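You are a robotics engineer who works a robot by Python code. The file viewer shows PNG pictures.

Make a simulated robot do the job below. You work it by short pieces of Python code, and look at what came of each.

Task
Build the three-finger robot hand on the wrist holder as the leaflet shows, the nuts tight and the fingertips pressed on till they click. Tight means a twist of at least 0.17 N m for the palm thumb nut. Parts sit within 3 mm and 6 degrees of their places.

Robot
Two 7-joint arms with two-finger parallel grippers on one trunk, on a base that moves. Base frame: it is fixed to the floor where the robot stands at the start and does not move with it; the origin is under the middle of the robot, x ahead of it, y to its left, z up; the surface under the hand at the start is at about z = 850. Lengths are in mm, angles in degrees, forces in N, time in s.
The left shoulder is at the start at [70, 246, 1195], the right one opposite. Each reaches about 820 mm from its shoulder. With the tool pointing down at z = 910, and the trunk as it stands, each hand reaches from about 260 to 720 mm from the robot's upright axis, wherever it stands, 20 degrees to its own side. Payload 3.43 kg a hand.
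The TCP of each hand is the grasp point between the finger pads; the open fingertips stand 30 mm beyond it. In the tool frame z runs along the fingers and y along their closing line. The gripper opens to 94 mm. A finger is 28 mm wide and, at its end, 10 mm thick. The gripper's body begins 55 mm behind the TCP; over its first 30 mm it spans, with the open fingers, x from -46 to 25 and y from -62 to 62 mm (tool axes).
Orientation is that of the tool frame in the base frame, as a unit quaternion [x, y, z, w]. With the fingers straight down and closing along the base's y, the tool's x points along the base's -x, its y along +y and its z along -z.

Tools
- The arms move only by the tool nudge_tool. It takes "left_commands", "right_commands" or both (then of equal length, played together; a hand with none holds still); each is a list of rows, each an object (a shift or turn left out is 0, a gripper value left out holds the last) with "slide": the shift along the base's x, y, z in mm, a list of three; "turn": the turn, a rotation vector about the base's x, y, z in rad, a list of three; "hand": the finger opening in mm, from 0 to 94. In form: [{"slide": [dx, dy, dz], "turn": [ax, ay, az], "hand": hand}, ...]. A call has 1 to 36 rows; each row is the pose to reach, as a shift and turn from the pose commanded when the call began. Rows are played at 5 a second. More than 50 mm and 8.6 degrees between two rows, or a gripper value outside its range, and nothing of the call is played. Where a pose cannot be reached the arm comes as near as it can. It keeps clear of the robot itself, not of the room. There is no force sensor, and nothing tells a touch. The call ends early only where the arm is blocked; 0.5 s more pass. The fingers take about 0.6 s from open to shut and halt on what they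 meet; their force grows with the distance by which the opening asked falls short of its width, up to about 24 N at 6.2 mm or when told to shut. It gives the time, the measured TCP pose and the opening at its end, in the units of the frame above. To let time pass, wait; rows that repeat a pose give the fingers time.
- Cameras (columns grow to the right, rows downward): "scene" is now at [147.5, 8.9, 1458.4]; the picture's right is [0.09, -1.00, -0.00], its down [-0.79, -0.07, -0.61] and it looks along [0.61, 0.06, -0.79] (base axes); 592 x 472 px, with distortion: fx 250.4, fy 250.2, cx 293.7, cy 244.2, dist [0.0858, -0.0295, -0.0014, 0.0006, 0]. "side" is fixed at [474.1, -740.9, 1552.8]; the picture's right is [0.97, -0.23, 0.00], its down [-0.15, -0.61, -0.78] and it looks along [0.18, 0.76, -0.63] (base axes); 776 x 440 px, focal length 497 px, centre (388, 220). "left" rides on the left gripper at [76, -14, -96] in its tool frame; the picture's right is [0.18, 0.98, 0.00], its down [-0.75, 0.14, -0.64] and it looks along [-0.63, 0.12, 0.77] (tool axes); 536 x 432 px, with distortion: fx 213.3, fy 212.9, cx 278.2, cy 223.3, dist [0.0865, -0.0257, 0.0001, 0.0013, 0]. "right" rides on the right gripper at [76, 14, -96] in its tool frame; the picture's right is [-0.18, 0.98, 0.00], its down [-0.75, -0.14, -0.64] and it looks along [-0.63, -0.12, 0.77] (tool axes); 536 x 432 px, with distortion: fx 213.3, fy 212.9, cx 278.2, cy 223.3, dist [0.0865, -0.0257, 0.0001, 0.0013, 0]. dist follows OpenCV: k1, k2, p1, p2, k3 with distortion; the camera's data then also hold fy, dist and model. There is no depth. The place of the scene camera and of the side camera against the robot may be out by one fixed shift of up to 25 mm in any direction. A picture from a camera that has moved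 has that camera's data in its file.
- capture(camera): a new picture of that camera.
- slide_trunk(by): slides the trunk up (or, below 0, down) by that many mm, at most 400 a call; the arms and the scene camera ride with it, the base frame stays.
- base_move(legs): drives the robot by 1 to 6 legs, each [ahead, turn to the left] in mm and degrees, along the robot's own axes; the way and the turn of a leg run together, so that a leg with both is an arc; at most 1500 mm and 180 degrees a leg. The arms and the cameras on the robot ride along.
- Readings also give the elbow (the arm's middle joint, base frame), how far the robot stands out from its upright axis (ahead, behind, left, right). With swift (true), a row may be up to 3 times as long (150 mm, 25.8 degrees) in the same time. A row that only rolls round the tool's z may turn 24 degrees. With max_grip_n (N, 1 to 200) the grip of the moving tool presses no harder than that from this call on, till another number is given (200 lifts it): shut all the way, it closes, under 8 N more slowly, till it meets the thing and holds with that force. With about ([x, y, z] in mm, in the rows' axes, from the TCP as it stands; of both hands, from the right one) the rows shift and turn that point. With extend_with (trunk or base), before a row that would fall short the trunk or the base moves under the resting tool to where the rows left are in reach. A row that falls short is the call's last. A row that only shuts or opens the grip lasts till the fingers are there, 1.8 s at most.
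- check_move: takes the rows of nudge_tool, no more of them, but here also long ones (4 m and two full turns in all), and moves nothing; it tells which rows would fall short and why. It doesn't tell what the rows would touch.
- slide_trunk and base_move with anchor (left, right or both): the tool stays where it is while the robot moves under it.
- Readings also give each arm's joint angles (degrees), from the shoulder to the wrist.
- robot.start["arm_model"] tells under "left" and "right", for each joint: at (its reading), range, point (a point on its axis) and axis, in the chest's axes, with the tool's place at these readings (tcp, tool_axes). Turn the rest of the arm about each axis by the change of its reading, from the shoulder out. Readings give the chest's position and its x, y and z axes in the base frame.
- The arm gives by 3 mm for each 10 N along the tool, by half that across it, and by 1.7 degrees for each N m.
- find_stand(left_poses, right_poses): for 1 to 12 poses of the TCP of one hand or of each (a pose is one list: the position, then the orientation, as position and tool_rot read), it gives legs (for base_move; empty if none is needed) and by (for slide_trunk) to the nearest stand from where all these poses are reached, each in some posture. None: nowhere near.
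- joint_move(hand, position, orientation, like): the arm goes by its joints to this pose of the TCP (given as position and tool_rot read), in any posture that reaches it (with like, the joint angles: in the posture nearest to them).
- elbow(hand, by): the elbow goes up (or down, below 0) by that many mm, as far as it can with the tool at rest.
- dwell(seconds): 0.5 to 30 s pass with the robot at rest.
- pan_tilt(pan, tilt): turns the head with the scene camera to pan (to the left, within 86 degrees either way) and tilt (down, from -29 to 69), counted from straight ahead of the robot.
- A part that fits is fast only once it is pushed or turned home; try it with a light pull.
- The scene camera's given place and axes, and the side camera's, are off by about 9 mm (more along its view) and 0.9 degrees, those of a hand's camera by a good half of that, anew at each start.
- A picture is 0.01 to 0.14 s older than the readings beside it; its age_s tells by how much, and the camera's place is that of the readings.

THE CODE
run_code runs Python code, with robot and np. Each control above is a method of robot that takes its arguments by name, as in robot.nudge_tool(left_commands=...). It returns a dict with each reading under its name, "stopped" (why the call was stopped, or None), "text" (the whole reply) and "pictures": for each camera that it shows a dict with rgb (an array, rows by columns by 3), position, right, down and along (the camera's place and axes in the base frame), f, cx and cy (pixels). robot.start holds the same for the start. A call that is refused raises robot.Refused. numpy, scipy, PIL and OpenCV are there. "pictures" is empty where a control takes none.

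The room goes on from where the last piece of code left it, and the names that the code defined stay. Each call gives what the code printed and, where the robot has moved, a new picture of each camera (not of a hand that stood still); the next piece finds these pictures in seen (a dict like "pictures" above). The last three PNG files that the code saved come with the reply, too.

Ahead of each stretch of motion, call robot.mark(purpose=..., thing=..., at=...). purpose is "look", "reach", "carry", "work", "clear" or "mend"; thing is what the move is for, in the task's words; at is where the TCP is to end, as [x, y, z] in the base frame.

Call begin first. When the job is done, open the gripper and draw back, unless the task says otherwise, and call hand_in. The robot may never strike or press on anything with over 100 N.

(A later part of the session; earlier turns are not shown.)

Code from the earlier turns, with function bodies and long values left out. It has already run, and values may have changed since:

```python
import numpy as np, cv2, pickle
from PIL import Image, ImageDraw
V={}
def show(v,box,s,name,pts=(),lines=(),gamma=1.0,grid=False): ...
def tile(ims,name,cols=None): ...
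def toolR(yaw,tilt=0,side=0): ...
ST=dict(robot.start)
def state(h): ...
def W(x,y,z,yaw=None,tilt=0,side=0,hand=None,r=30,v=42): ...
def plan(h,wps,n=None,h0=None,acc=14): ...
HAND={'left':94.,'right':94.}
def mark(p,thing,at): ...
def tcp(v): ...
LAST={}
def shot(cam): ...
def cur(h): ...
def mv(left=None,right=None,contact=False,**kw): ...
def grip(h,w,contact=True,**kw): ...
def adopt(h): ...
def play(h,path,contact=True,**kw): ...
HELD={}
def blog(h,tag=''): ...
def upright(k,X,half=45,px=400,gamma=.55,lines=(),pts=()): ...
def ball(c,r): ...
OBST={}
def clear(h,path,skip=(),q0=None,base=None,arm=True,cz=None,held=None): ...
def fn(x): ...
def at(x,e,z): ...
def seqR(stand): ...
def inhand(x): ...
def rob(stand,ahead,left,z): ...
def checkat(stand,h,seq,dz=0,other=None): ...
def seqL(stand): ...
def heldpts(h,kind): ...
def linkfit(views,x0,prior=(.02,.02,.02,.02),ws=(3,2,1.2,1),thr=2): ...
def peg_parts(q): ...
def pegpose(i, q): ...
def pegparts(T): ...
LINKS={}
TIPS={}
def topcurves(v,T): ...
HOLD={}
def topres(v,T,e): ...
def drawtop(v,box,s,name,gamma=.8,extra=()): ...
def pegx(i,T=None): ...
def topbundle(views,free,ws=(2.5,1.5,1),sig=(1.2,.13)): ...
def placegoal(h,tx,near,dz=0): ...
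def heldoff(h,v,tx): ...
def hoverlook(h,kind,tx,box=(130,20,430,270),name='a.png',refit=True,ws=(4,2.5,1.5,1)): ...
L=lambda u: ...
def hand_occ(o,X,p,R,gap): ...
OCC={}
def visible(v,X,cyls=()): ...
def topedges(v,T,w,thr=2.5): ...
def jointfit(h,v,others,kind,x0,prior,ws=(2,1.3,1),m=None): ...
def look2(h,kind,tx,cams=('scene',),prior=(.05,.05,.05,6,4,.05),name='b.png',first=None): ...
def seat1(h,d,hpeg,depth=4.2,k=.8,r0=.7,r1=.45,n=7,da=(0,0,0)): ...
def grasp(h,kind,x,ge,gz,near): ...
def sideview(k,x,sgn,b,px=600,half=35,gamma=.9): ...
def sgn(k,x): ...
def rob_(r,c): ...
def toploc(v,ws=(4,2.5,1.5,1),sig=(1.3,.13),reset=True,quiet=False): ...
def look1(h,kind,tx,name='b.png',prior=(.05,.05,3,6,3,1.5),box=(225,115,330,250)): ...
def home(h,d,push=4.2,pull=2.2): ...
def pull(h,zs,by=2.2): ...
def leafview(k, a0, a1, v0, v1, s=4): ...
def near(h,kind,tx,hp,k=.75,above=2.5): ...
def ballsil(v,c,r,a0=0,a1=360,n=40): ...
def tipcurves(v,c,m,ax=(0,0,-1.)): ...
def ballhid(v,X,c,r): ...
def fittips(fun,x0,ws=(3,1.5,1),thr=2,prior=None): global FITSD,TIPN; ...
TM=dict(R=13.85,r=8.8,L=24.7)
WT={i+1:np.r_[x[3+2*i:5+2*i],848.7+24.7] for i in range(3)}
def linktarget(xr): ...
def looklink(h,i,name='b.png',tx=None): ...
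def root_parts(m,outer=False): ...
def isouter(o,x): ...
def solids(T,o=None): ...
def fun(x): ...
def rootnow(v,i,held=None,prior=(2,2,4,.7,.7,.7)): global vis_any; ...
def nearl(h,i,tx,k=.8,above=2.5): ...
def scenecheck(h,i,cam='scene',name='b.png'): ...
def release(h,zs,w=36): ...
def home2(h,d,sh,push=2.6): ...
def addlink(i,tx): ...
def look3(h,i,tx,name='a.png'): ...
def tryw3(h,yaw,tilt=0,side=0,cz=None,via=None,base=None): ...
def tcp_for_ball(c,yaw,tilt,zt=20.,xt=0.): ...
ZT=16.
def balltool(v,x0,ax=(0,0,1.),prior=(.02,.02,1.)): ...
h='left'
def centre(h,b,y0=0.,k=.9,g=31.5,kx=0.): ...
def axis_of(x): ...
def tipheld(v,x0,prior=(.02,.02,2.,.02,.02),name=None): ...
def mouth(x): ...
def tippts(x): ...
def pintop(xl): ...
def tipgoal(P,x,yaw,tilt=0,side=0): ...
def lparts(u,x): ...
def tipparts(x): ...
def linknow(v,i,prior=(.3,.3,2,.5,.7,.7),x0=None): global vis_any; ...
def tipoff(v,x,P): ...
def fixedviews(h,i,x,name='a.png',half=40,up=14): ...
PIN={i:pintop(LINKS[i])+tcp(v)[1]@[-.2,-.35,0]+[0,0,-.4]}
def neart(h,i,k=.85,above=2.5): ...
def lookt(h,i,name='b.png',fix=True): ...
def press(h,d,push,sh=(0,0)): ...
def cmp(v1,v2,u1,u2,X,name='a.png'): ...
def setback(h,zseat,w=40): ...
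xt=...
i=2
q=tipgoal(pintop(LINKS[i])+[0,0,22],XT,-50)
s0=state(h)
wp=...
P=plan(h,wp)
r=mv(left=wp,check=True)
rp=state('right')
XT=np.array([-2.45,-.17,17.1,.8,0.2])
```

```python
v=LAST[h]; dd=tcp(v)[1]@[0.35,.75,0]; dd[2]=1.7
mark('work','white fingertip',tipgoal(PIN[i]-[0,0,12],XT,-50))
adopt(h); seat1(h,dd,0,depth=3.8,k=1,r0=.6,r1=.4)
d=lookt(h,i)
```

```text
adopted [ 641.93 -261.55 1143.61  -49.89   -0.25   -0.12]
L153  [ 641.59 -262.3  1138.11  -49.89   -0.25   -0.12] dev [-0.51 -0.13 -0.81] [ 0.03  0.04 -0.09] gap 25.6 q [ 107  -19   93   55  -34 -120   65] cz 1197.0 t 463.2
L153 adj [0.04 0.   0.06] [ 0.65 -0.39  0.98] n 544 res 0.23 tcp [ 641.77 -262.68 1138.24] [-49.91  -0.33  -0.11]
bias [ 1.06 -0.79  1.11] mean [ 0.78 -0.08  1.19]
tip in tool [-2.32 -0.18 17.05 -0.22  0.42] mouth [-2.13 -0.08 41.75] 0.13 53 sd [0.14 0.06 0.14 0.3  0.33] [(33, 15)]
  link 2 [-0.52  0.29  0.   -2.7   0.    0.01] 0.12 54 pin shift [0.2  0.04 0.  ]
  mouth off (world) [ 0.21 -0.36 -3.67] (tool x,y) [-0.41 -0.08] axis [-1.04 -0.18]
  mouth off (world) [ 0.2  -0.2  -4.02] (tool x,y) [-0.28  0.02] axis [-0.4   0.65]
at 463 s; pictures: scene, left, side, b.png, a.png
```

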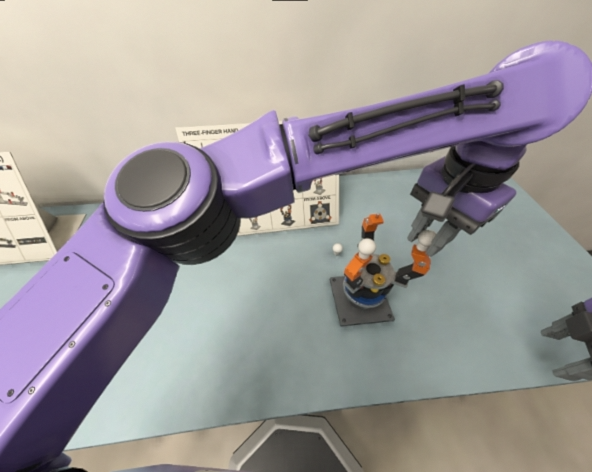

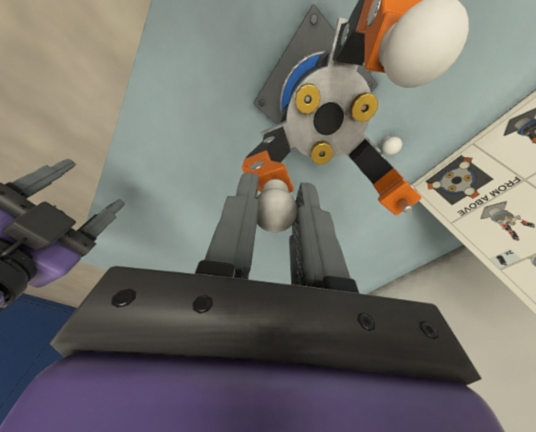

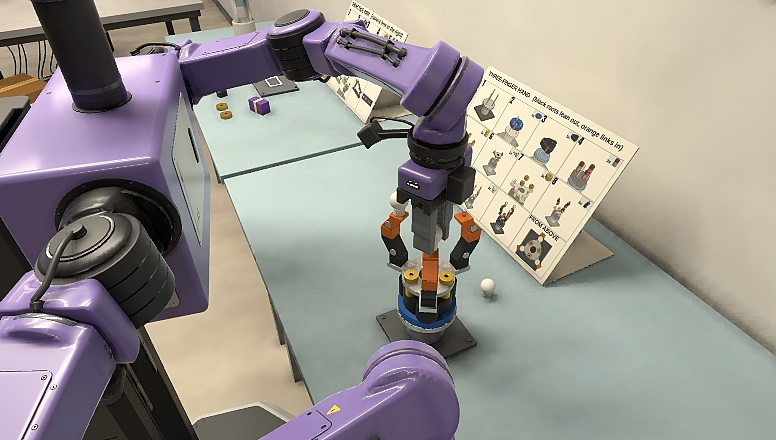

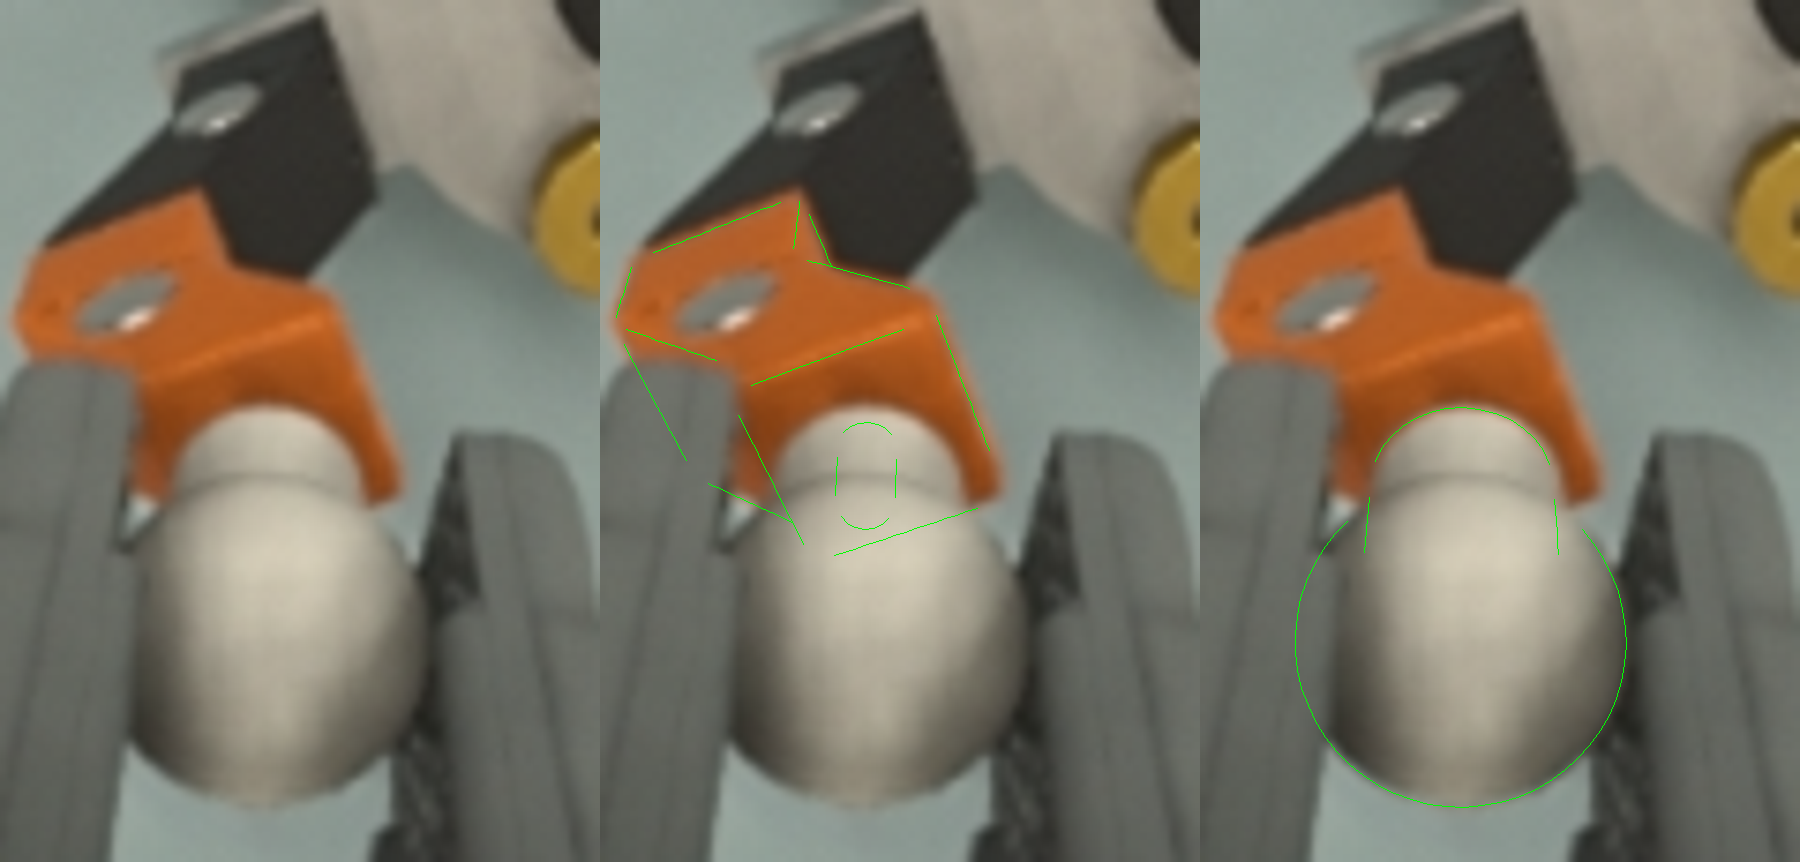

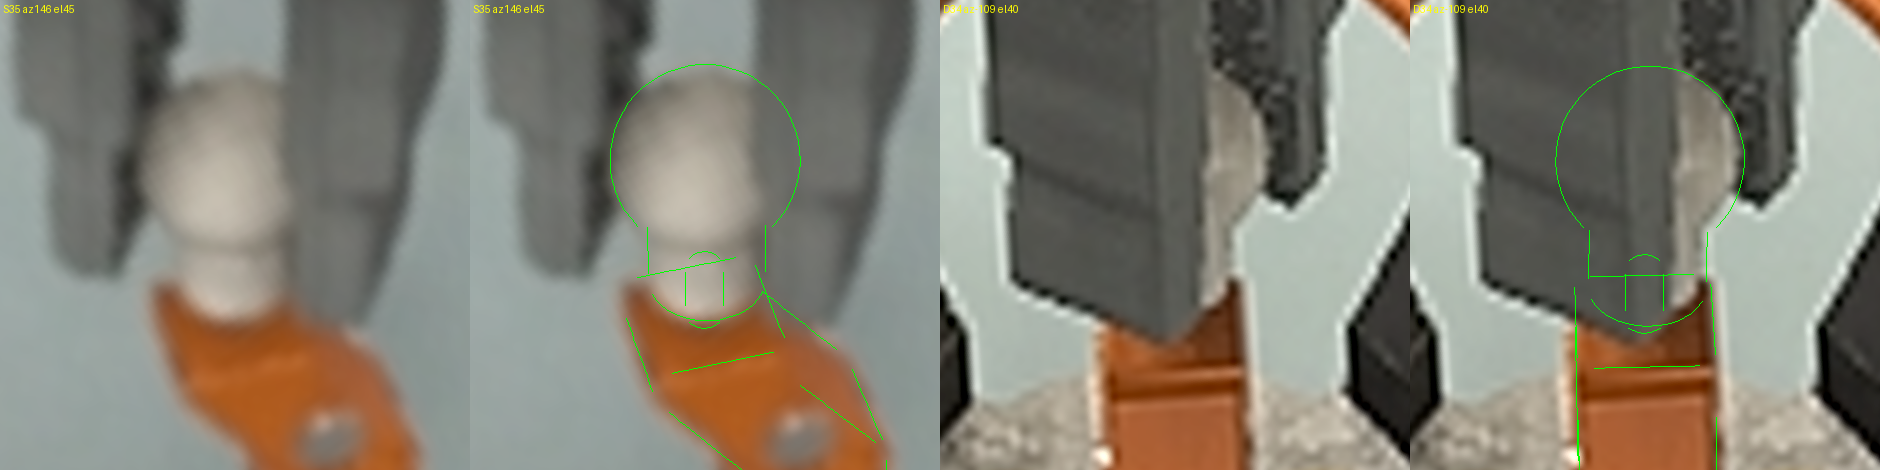

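```python
zs=press(h,8.4,7.0); d=lookt(h,i); print('mouth z',(tcp(LAST[h])[0]+tcp(LAST[h])[1]@mouth(XT))[2]); VP=LAST[h]; u1=[k for k in V if k.startswith('D')][-1]; print(u1)
```

```text
L154  [ 641.59 -262.3  1122.71  -49.89   -0.25   -0.12] dev [-0.6   0.81  5.43] [-0.25 -0.17 -0.04] gap 25.6 q [ 106  -18   92   56  -35 -118   64] cz 1198.5 t 464.7
L154 adj [-0.02  0.03  0.1 ] [ 0.03 -0.22  0.71] n 524 res 0.24 tcp [ 641.05 -261.64 1128.83] [-49.84   0.05  -0.19]
bias [0.34 0.25 7.1 ] mean [ 0.75 -0.06  1.61]
tip in tool [-2.33 -0.19 17.07 -0.01 -0.88] mouth [-2.7  -0.18 41.77] 0.09 53 sd [0.15 0.07 0.14 0.29 0.32] [(33, 15)]
  link 2 [-0.88  0.87  0.   -0.7  -0.01  0.01] 0.17 49 pin shift [-0.69  0.81 -0.  ]
  mouth off (world) [ -0.37   0.43 -13.06] (tool x,y) [ 0.57 -0.01] axis [-0.85 -0.52]
  mouth off (world) [  0.8   -0.68 -13.43] (tool x,y) [-1.04  0.18] axis [ 0.46 -0.82]
mouth z 1087.0356362421007
D35
at 465 s; pictures: scene, left, side, b.png, a.png
```

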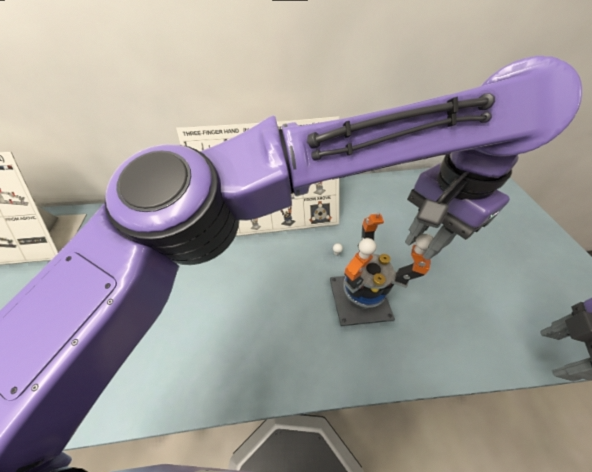

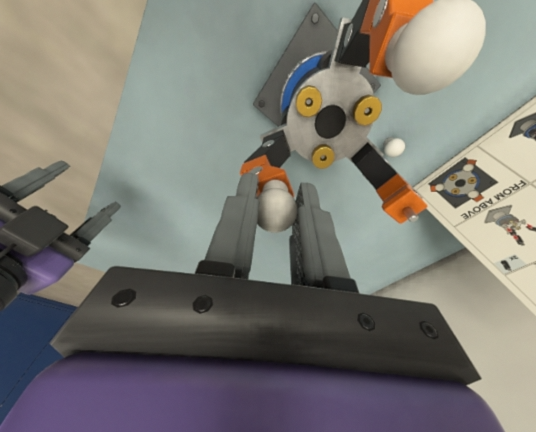

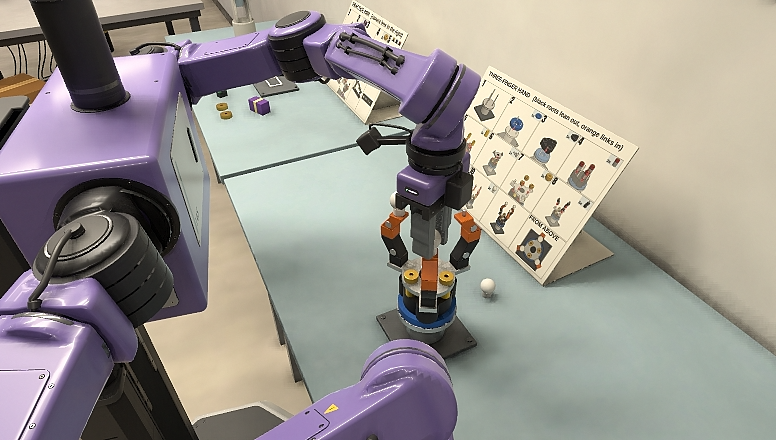

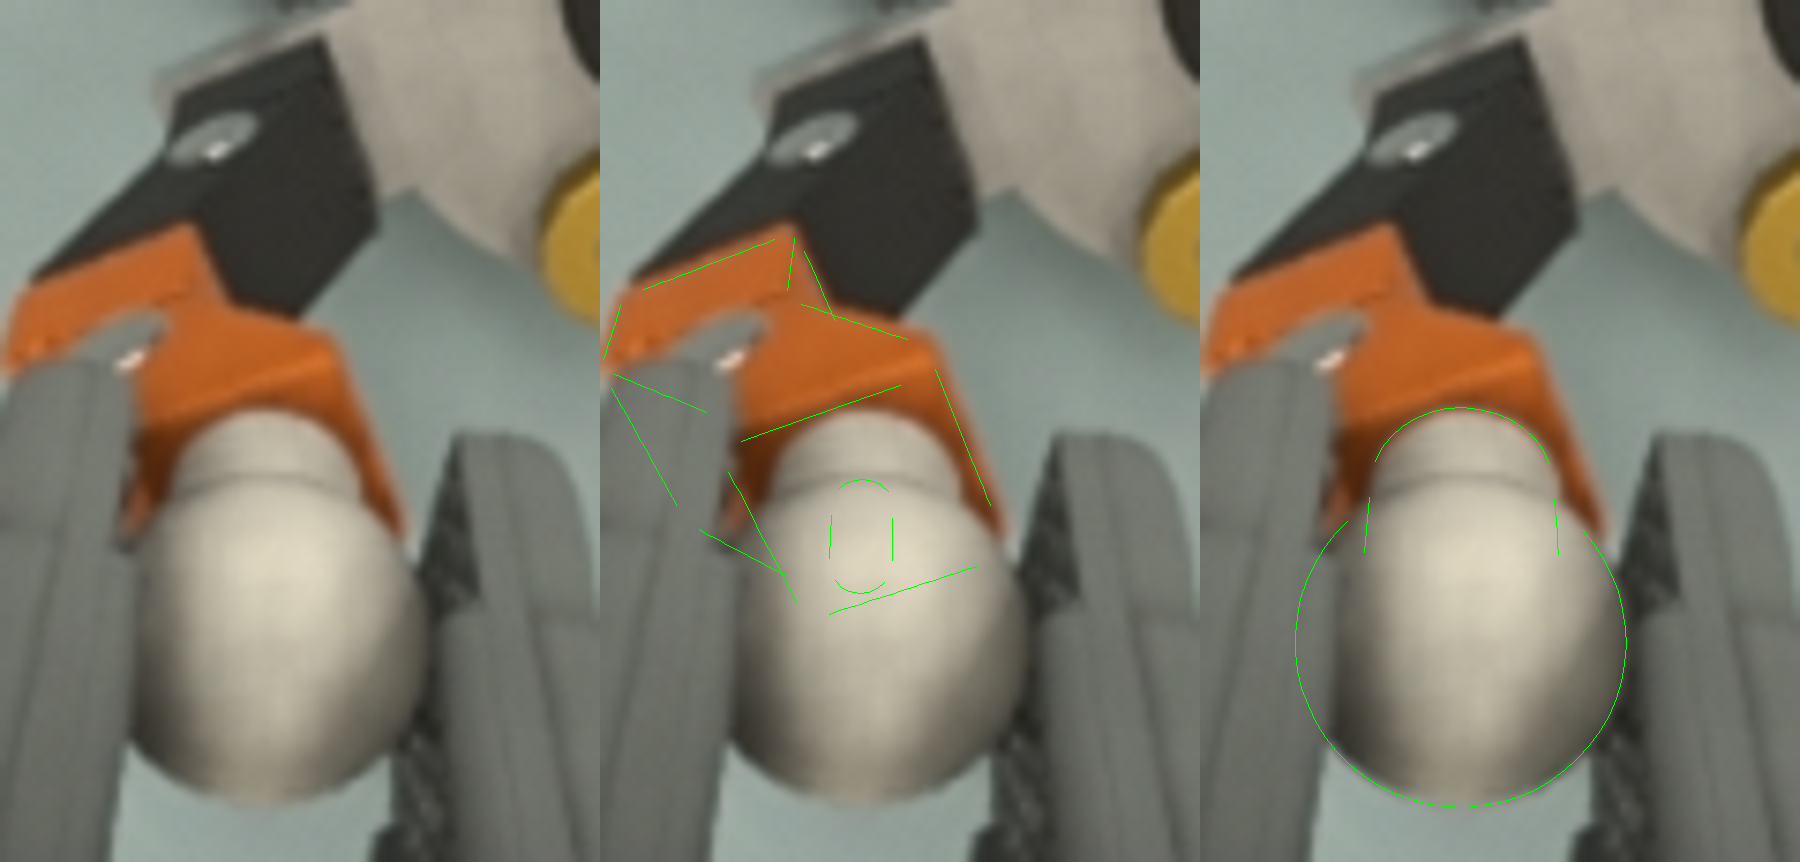

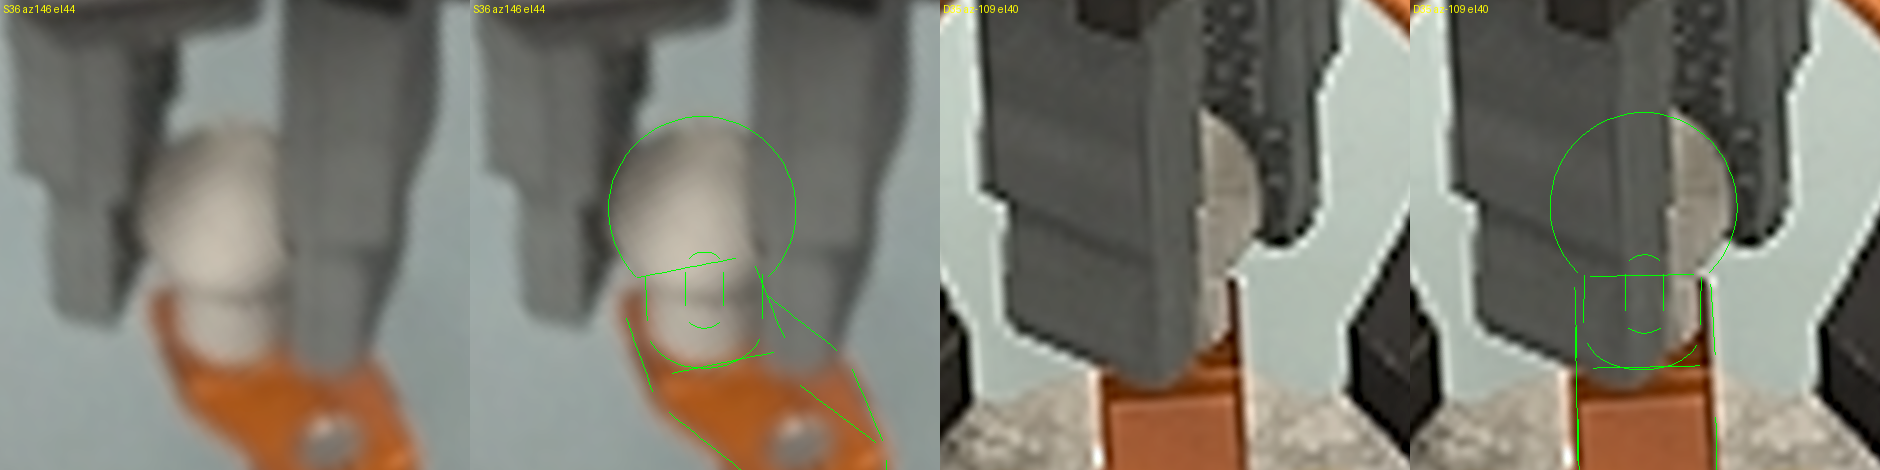

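```python
s0=state(h); a=list(s0[3:]); zseat=tcp(VP)[0][2]
mark('work','white fingertip',[*s0[:2],zseat+3.5])
play(h,[[*s0[:2],z,*a,0] for z in(zseat-3,zseat+.5,zseat+3.6)]); v=LAST[h]; HOLD[v]=tipparts(XT); HELD[v]=[]; toploc(v); blog(h); xt=tipheld(v,XT)
def cmp(v1,v2,u1,u2,X,name='a.png',bx=(235,130,305,225)):
    T=[show(k+'t',bx,6.5,None,gamma=1) for k in(v1,v2)]+[upright(k,X,45,480,gamma=.7) for k in(u1,u2)]
    im=Image.new('RGB',(sum(t.size[0] for t in T),620)); x=0
    for t in T: im.paste(t,(x,0)); x+=t.size[0]
    im.save(name)
u2=shot('side'); V[u2]['adj']=V[u1]['adj'].copy(); cmp(VP,v,u1,u2,LINKS[i][:3]+[0,0,15],'c.png')
```

```text
L155  [ 641.59 -262.3  1132.43  -49.89   -0.25   -0.12] dev [-0.46 -0.32 -2.15] [ 0.04 -0.04 -0.13] gap 25.6 q [ 107  -19   92   55  -34 -119   64] cz 1197.6 t 465.8
L155 adj [-0.02 -0.09 -0.03] [0.05 0.4  1.12] n 532 res 0.22 tcp [ 641.29 -262.29 1131.5 ] [-50.06  -0.17  -0.02]
bias [ 0.58 -0.4   0.05] mean [ 0.74 -0.08  1.51]
tip in tool [-2.39 -0.16 17.08  0.06 -0.97] mouth [-2.81 -0.19 41.77] 0.12 52 sd [0.15 0.07 0.14 0.31 0.33] [(32, 15)]
at 466 s; pictures: scene, left, side, c.png
```

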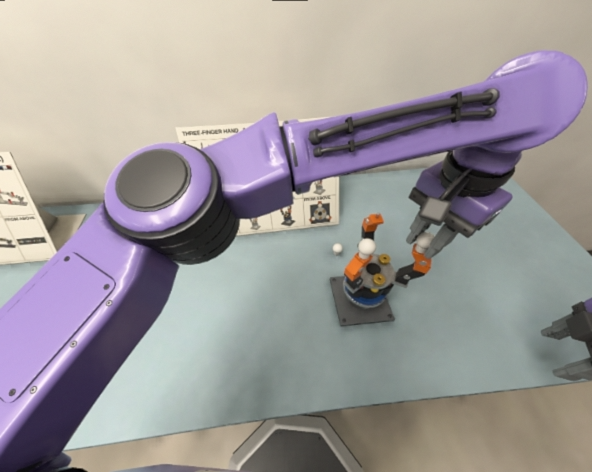

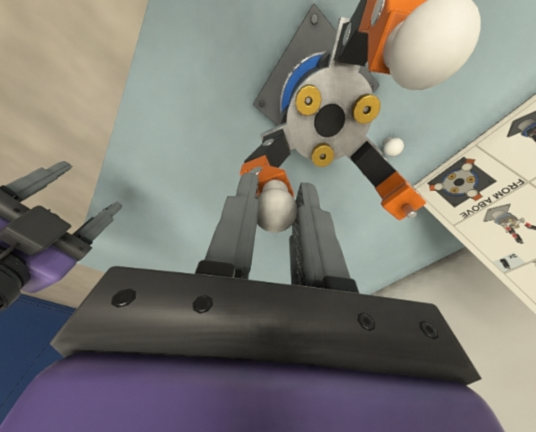

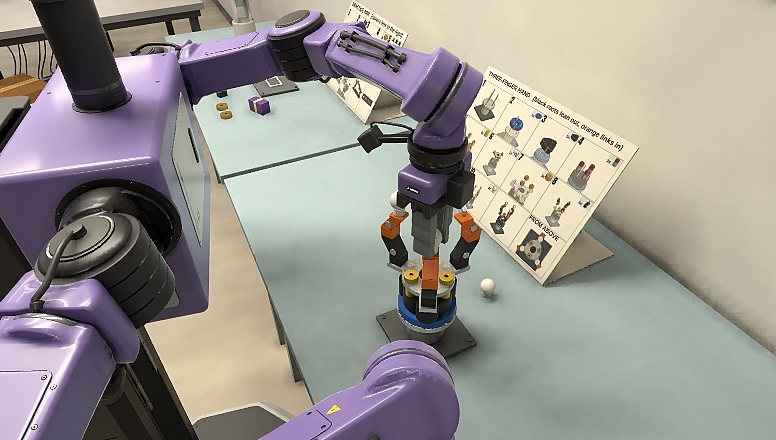

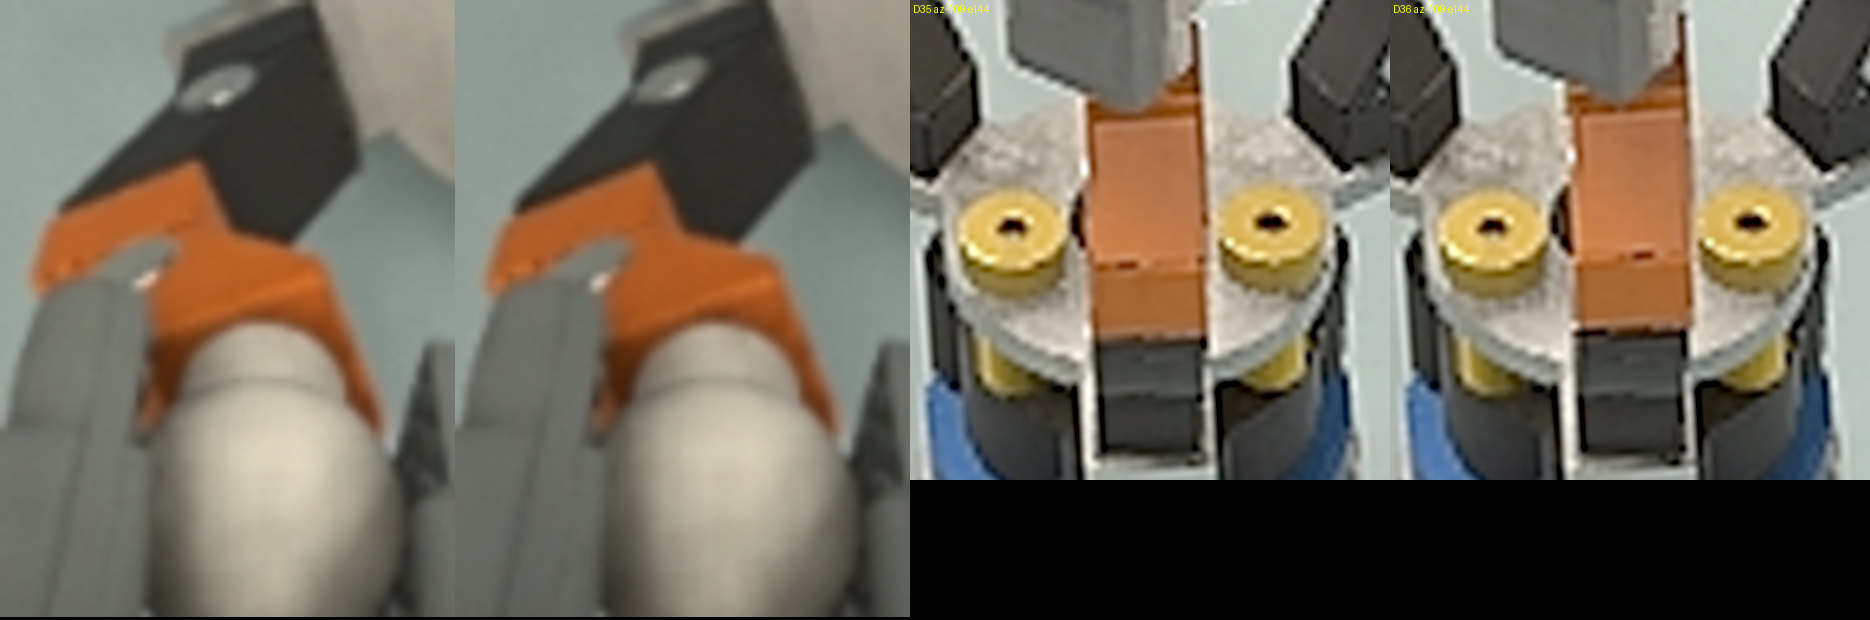

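```python
setback(h,zseat+.3); v=LAST[h]; HOLD[v]=tipparts(XT); HELD[v]=[]; toploc(v); blog(h); print('seat z before',zseat,'now',tcp(v)[0][2])
u3=shot('side'); V[u3]['adj']=V[u1]['adj'].copy(); cmp(VP,v,u1,u3,LINKS[i][:3]+[0,0,15],'a.png')
TIPS[i]=at(LINKS[i],16.1,45.4+24.7); OBST['T%d'%i]=ball(TIPS[i],14)
s0=state(h); Y3,T3=-80,16; g=tcp_for_ball(WT[3],Y3,T3,ZT); up=-toolR(Y3,T3,0)[:,2]
wp=[W(*s0[:2],1186,s0[3],hand=42,r=18,v=30),W(700,-165,1190,-60,5,hand=44,r=50,v=38),W(778,-85,1120,-76,14,hand=46,r=60,v=38),W(*(g+up*110),Y3,T3,hand=46,r=40,v=32),W(*(g+up*37),Y3,T3,hand=46,v=24)]
HAND[h]=40; P=plan(h,wp); P[0,2]+=6; clear(h,P[1:]); clear(h,np.vstack([P[5:],[[*g,Y3,T3,0,40]]])); HAND[h]=0; r=mv(left=wp,check=True); print(r['text'][:200],len(P))
r=mv(left=wp+[W(*g,Y3,T3)],check=True); print(r['text'][:200])
```

```text
L156  [ 641.59 -262.3  1126.93  -49.89   -0.25   -0.12] dev [-0.39 -0.07  0.99] [ 0.02 -0.12  0.06] gap 25.6 q [ 107  -19   92   56  -34 -118   64] cz 1197.8 t 466.5
L156 adj [-0.02  0.11 -0.03] [-0.02 -0.4   1.08] n 525 res 0.23 tcp [ 640.97 -262.84 1128.91] [-49.86  -0.23  -0.11]
bias [ 0.26 -0.94  2.96] mean [ 0.71 -0.13  1.6 ]
seat z before 1128.8291879573412 now 1128.9143381650654
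{'table': (43.5, 15), 'stack': (33.7, 15), 'w3': (19.1, 15), 'R0': (38.1, 15), 'L0': (42.2, 12), 'L2': (33.4, 0), 'T1': (47.2, 3), 'T2': (11.4, 0), 'arm-L0': (55.3, 15)}
q end [ 73.   0. 104.  52. -76. -91.  -6.   0.] max ik err 0.0
{'table': (7.9, 12), 'stack': (32.6, 12), 'w3': (6.8, 12), 'R0': (38.1, 11), 'L0': (42.2, 8), 'T1': (48.4, 0), 'arm-R0': (42.2, 12), 'arm-L0': (38.3, 12)}
q end [ 71.  -4. 102.  45. -78. -86. -11.   0.] max ik err 0.0
17 rows; every row is in reach
every row is in reach 17
18 rows; every row is in reach
every row is in reach
at 467 s; pictures: scene, side, a.png
```

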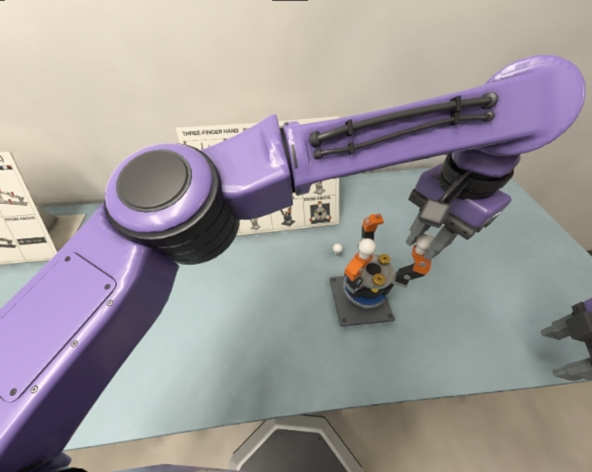

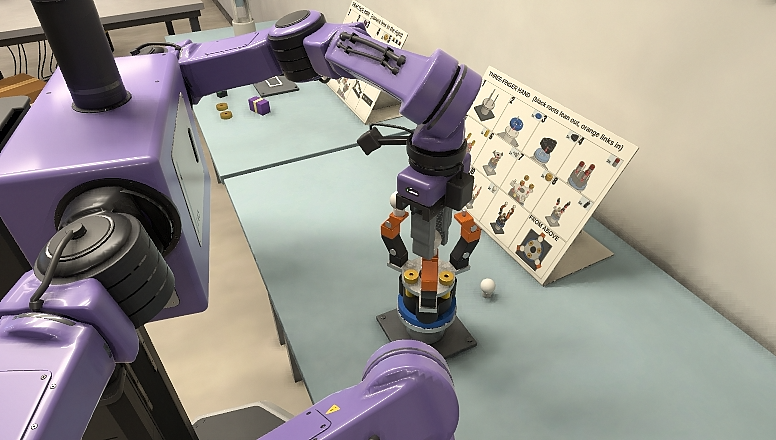

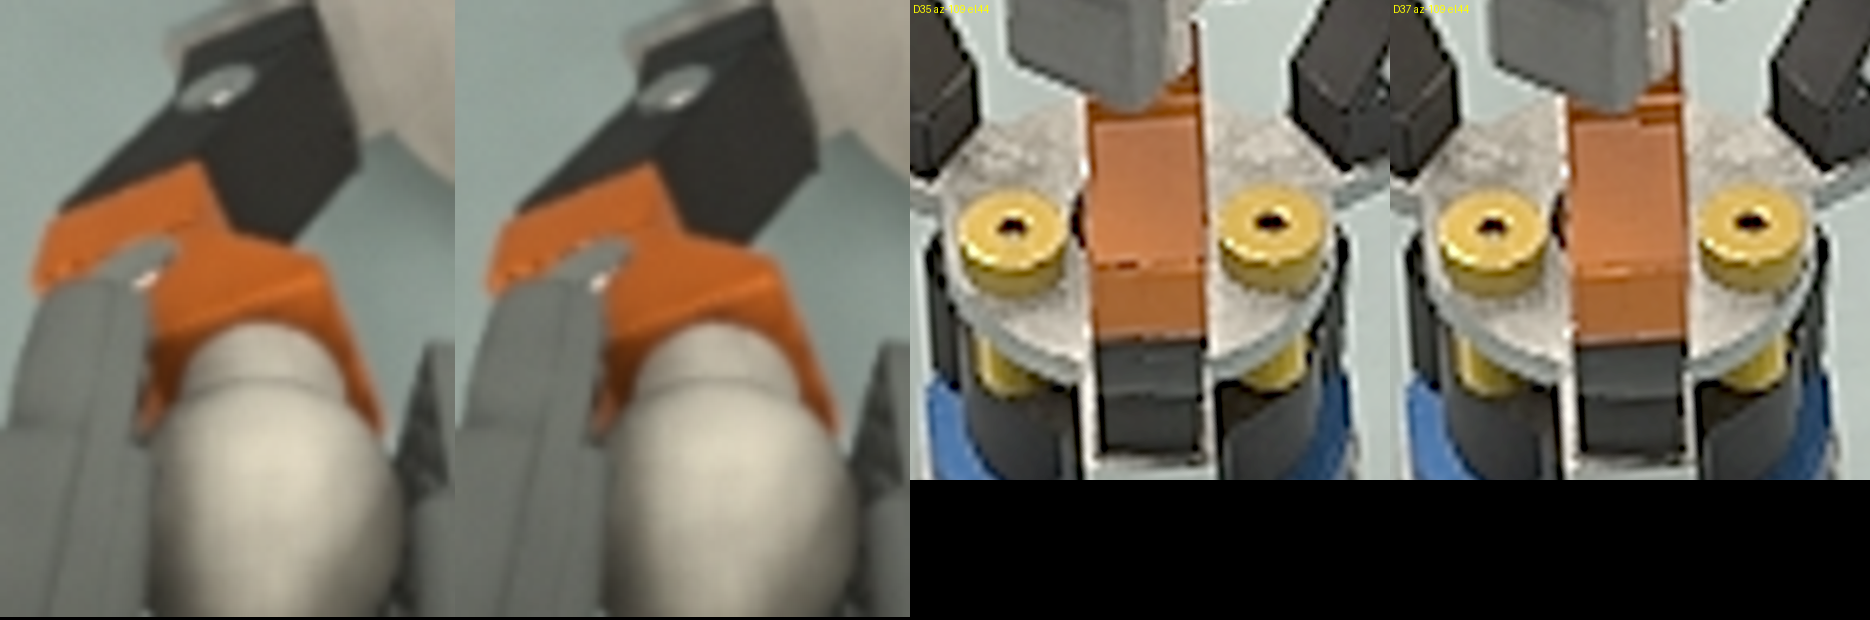

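```python
mark('clear','white fingertip',[*s0[:2],1186]); release(h,zseat,40)
mark('reach','white fingertip',g); mv(left=wp)
v=LAST[h]; x,res,n=fittips(lambda x:[(v,x,TM,(0,0,-1.))],WT[3],prior=np.array([.02,.02,5])); print(x,x-WT[3],res,n,TIPN, ST['left_elbow'])
us=shot('scene'); ud=shot('side')
for u in(us,ud): OCC[u]=[(*tcp(v),46)]
V[ud]['adj']=V[u1]['adj'].copy(); toploc(us,ws=(2,1.5,1),sig=(2,.15),quiet=True)
tile([upright(v,x-[0,0,8],35,560,gamma=1.2,lines=tipcurves(v,x,TM))]+[upright(u,[700,-190,1040],140,560,gamma=.9) for u in(us,ud)],'a.png')
```

```text
L157  [ 641.59 -262.3  1129.43  -49.89   -0.25   -0.12] dev [-0.52  0.38 -0.4 ] [ 0.02 -0.13  0.02] gap 40.8 q [ 107  -19   92   56  -34 -118   64] cz 1197.6 t 467.4
L158  [ 794.58 -137.52  922.34  -80.06   15.95    0.18] dev [-0.6   0.06 -2.27] [ 0.09 -0.19 -0.01] gap 45.9 q [ 72   1 105  54 -78 -92  -5] cz 1196.2 t 471.3
[ 797.23 -151.05  873.38] [-0.42  0.91 -0.02] 0.2 57 [(40, 14)] [544.2, 147.3, 1113.4]
at 471 s; pictures: scene, left, side, a.png
```

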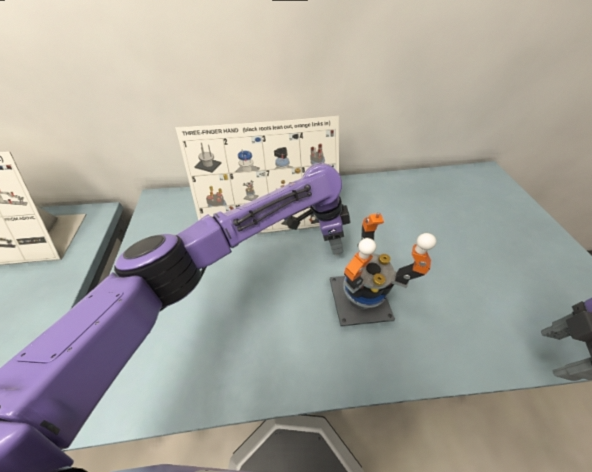

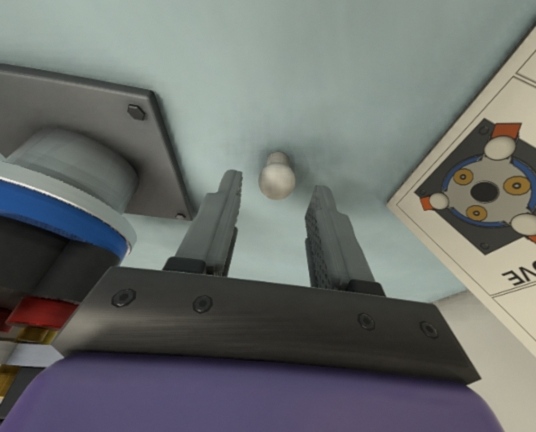

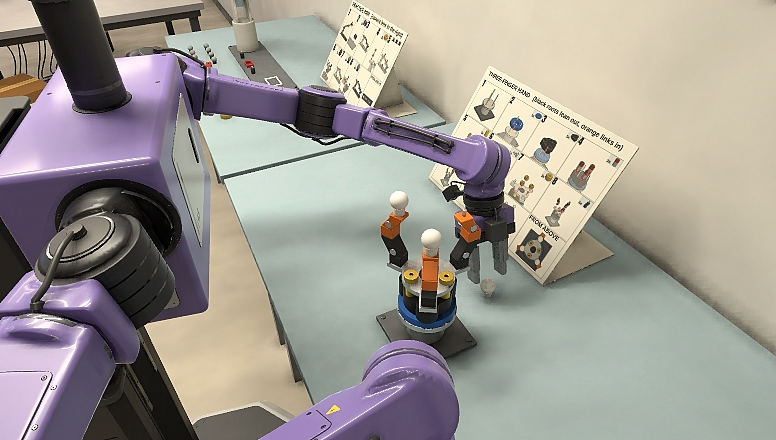

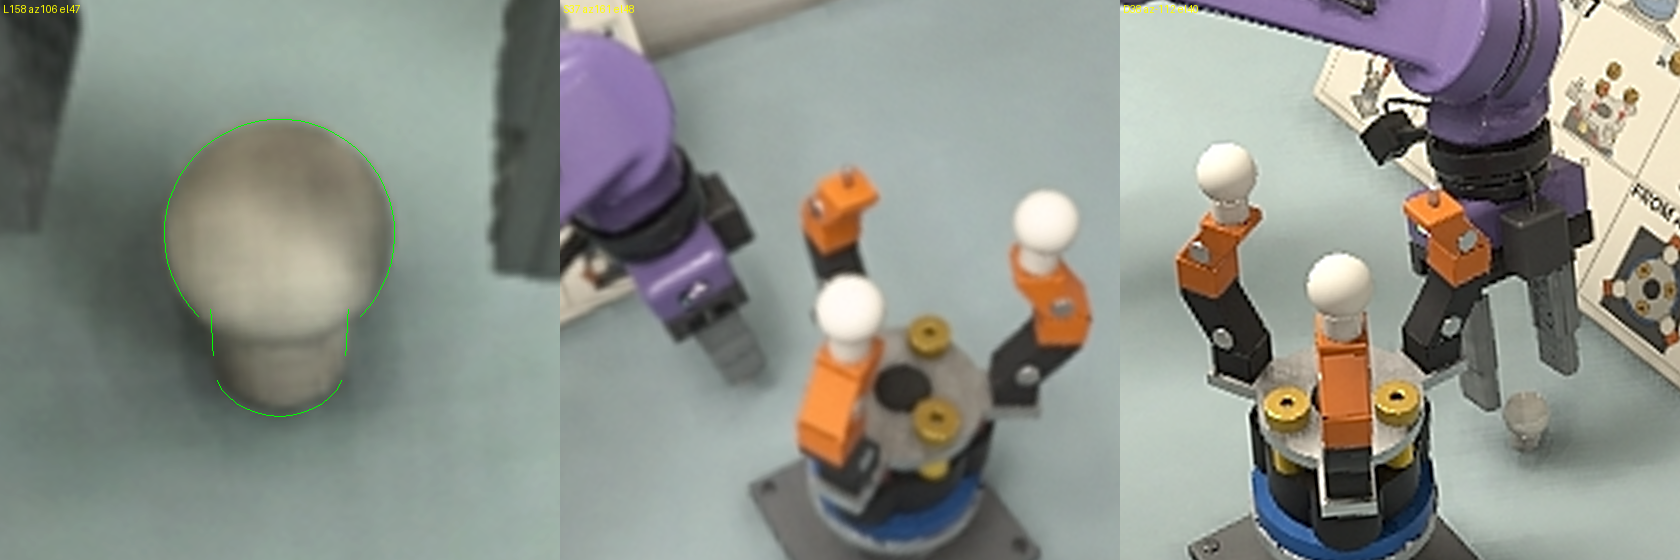

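```python
WT[3]=x; g=tcp_for_ball(x,Y3,T3,ZT+1.2); mark('reach','white fingertip',g)
mv(left=[W(*(g+up*14),Y3,T3,0,hand=40,r=8,v=14),W(*g,Y3,T3,0,hand=36,v=7)])
v0=LAST[h]; ax=cur(h)[1].T@[0,0,-1.]; pit=np.degrees(np.arctan2(ax[0],ax[2])); print(ax,pit); b=balltool(v0,[0,0,ZT+1],ax=ax)
if abs(b[1])<1.4:
    grip(h,0); xa=tipheld(v0,np.r_[b,0,pit]); xt=tipheld(LAST[h],np.r_[b[0],0,b[2],0,pit],name='a.png')
```

```text
L159  [ 796.77 -146.86  890.52  -80.1    15.92    0.05] dev [ 0.54 -0.7   0.9 ] [ 0.14 -0.04 -0.14] gap 35.6 q [ 70  -2 103  48 -79 -87  -9] cz 1196.2 t 472.9
[ 0.27 -0.    0.96] 15.91615775416472
ball in tool [ 0.38 -0.55 18.16] 0.2 59 sd [0.16 0.05 0.2 ] [(40, 16)]
L160  [ 796.77 -146.86  890.52  -80.1    15.92    0.05] dev [ 0.36 -0.42  0.17] [0.13 0.01 0.03] gap 25.7 q [ 70  -2 103  48 -79 -87  -9] cz 1196.2 t 473.5
tip in tool [ 0.27 -0.48 18.35  0.6  10.08] mouth [ 4.6  -0.74 42.66] 0.12 61 sd [0.14 0.05 0.14 0.3  0.39] [(40, 16)]
tip in tool [ 0.47 -0.29 18.21  0.22  9.67] mouth [ 4.62 -0.38 42.56] 0.12 52 sd [0.14 0.07 0.14 0.31 0.38] [(31, 16)]
at 474 s; pictures: scene, left, side, a.png
```

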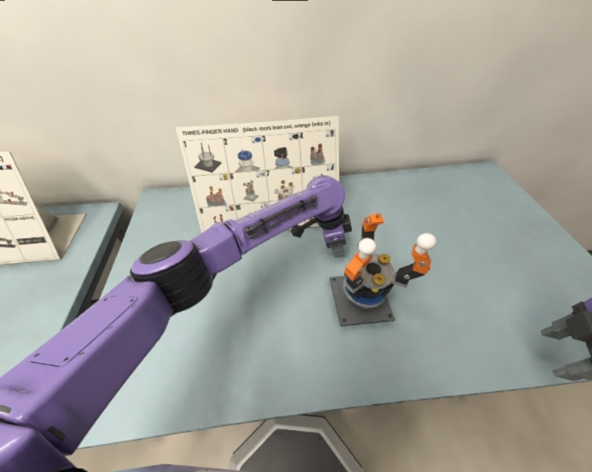

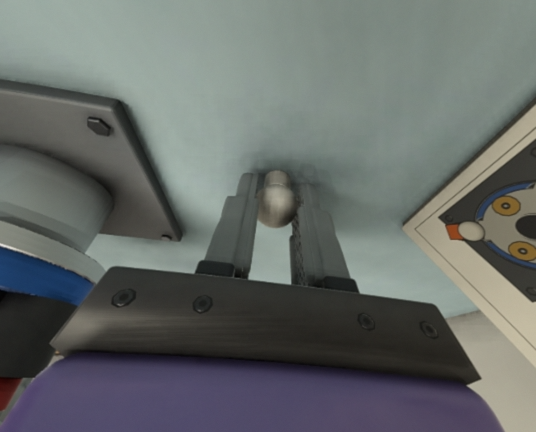

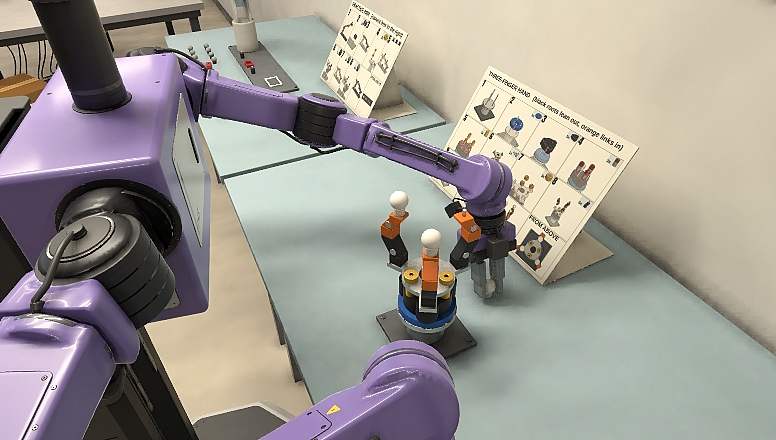

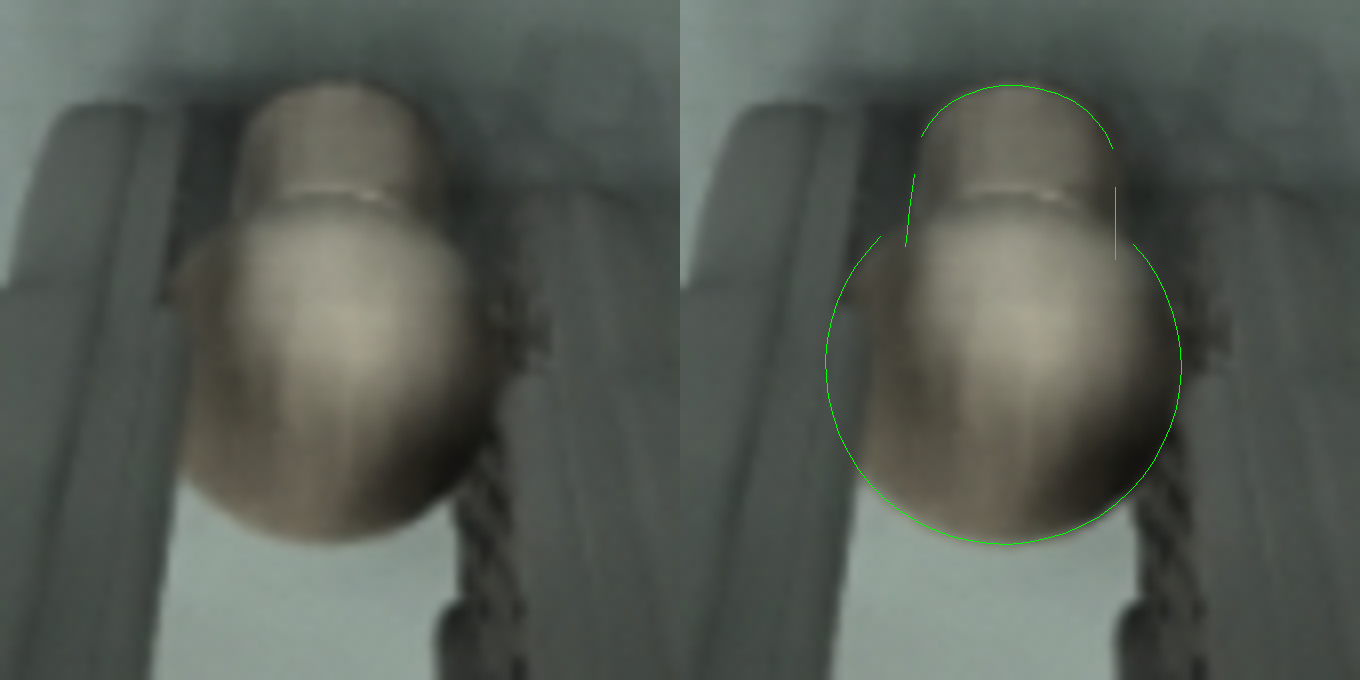

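```python
XT=np.r_[xt[:3],.1,15.5]; GT=LAST[h]; OBST.pop('w3',None); i=0
q=tipgoal(pintop(LINKS[i])+[0,0,20],XT,Y3,15.5); q[:2]-=[.6,-.3]; print(q); s0=state(h)
wp=[W(*(s0[:3]+up*110),Y3,T3,r=50,v=30),W(780,-112,1135,Y3,15.5,r=45,v=38),W(q[0]+8,q[1]+10,q[2]+17,*q[3:],r=18,v=32),W(*q,v=14)]
P=plan(h,wp); clear(h,P,held=tippts(XT)); r=mv(left=wp,check=True); print(r['text'][:300],len(P))
clear(h,[np.r_[tipgoal(pintop(LINKS[i])-[0,0,13],XT,Y3,15.5),42]],q0=[100,-5,95,65,-40,-100,30])
```

```text
[ 713.14 -193.92 1162.87  -80.     15.5     0.  ]
{'table': (5.9, 0), 'stack': (32.9, 0), 'R0': (38.4, 0), 'L0': (19.8, 12), 'arm-R0': (47.6, 0), 'arm-L0': (42.0, 0)}
q end [  97.   -2.  107.   65.  -49. -114.   24.    0.] max ik err 0.0
13 rows; every row is in reach
every row is in reach 13
{'R0': (38.6, 0), 'L1': (51.3, 0), 'L0': (12.7, 0), 'L2': (50.7, 0), 'T1': (44.8, 0), 'T2': (47.4, 0)}
q end [ 101.    1.   96.   68.  -47. -102.   18.    0.] max ik err 0.0
at 474 s; pictures: scene, side
```

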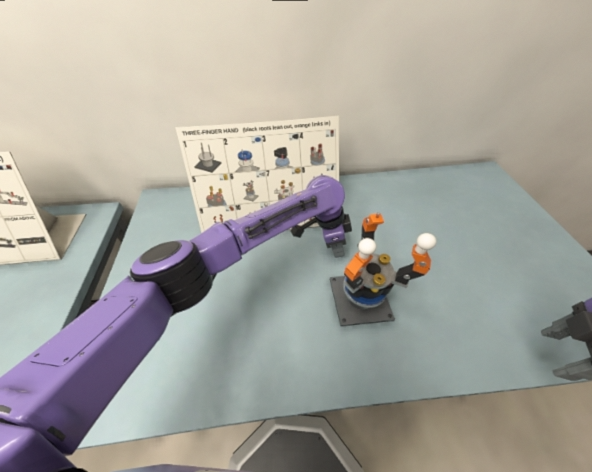

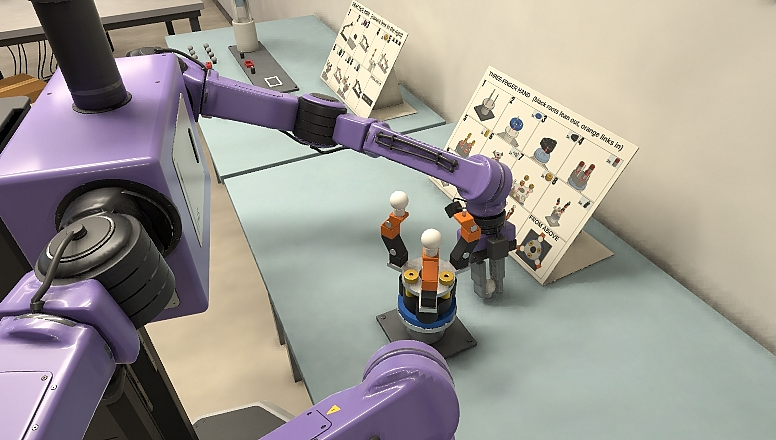

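```python
mark('carry','white fingertip',tipgoal(pintop(LINKS[i]),XT,Y3,15.5)); mv(left=wp)
PIN[i]=pintop(LINKS[i])+[0,0,-.6]; d=lookt(h,i,fix=False); U=fixedviews(h,i,XT)
```

```text
L161  [ 713.77 -193.74 1164.58  -80.01   15.8     0.06] dev [0.73 0.21 1.98] [-0.33 -0.12  0.01] gap 25.7 q [  96   -1  108   67  -50 -115   26] cz 1195.4 t 476.6
L161 adj [0.02 0.1  0.08] [0.13 0.24 1.73] n 537 res 0.22 tcp [ 713.91 -193.44 1166.24] [-79.9   15.77  -0.04]
bias [ 1.48 -0.35  2.94] mean [ 0.75 -0.15  1.68]
tip in tool [ 0.38  0.06 18.29  0.8  14.55] mouth [ 6.58 -0.28 42.2 ] 0.12 47 sd [0.14 0.08 0.14 0.3  0.53] [(30, 12)]
  link 0 [-0.13  0.38  0.    2.48  0.02  0.  ] 0.28 119 pin shift [ 0.03 -0.32 -0.  ]
  mouth off (world) [ 0.19  0.58 23.99] (tool x,y) [0.52 0.29] axis [-0.09 -0.29]
  mouth off (world) [ 0.3   0.4  23.34] (tool x,y) [0.33 0.36] axis [-0.6  -1.34]
at 477 s; pictures: scene, left, side, b.png, a.png
```

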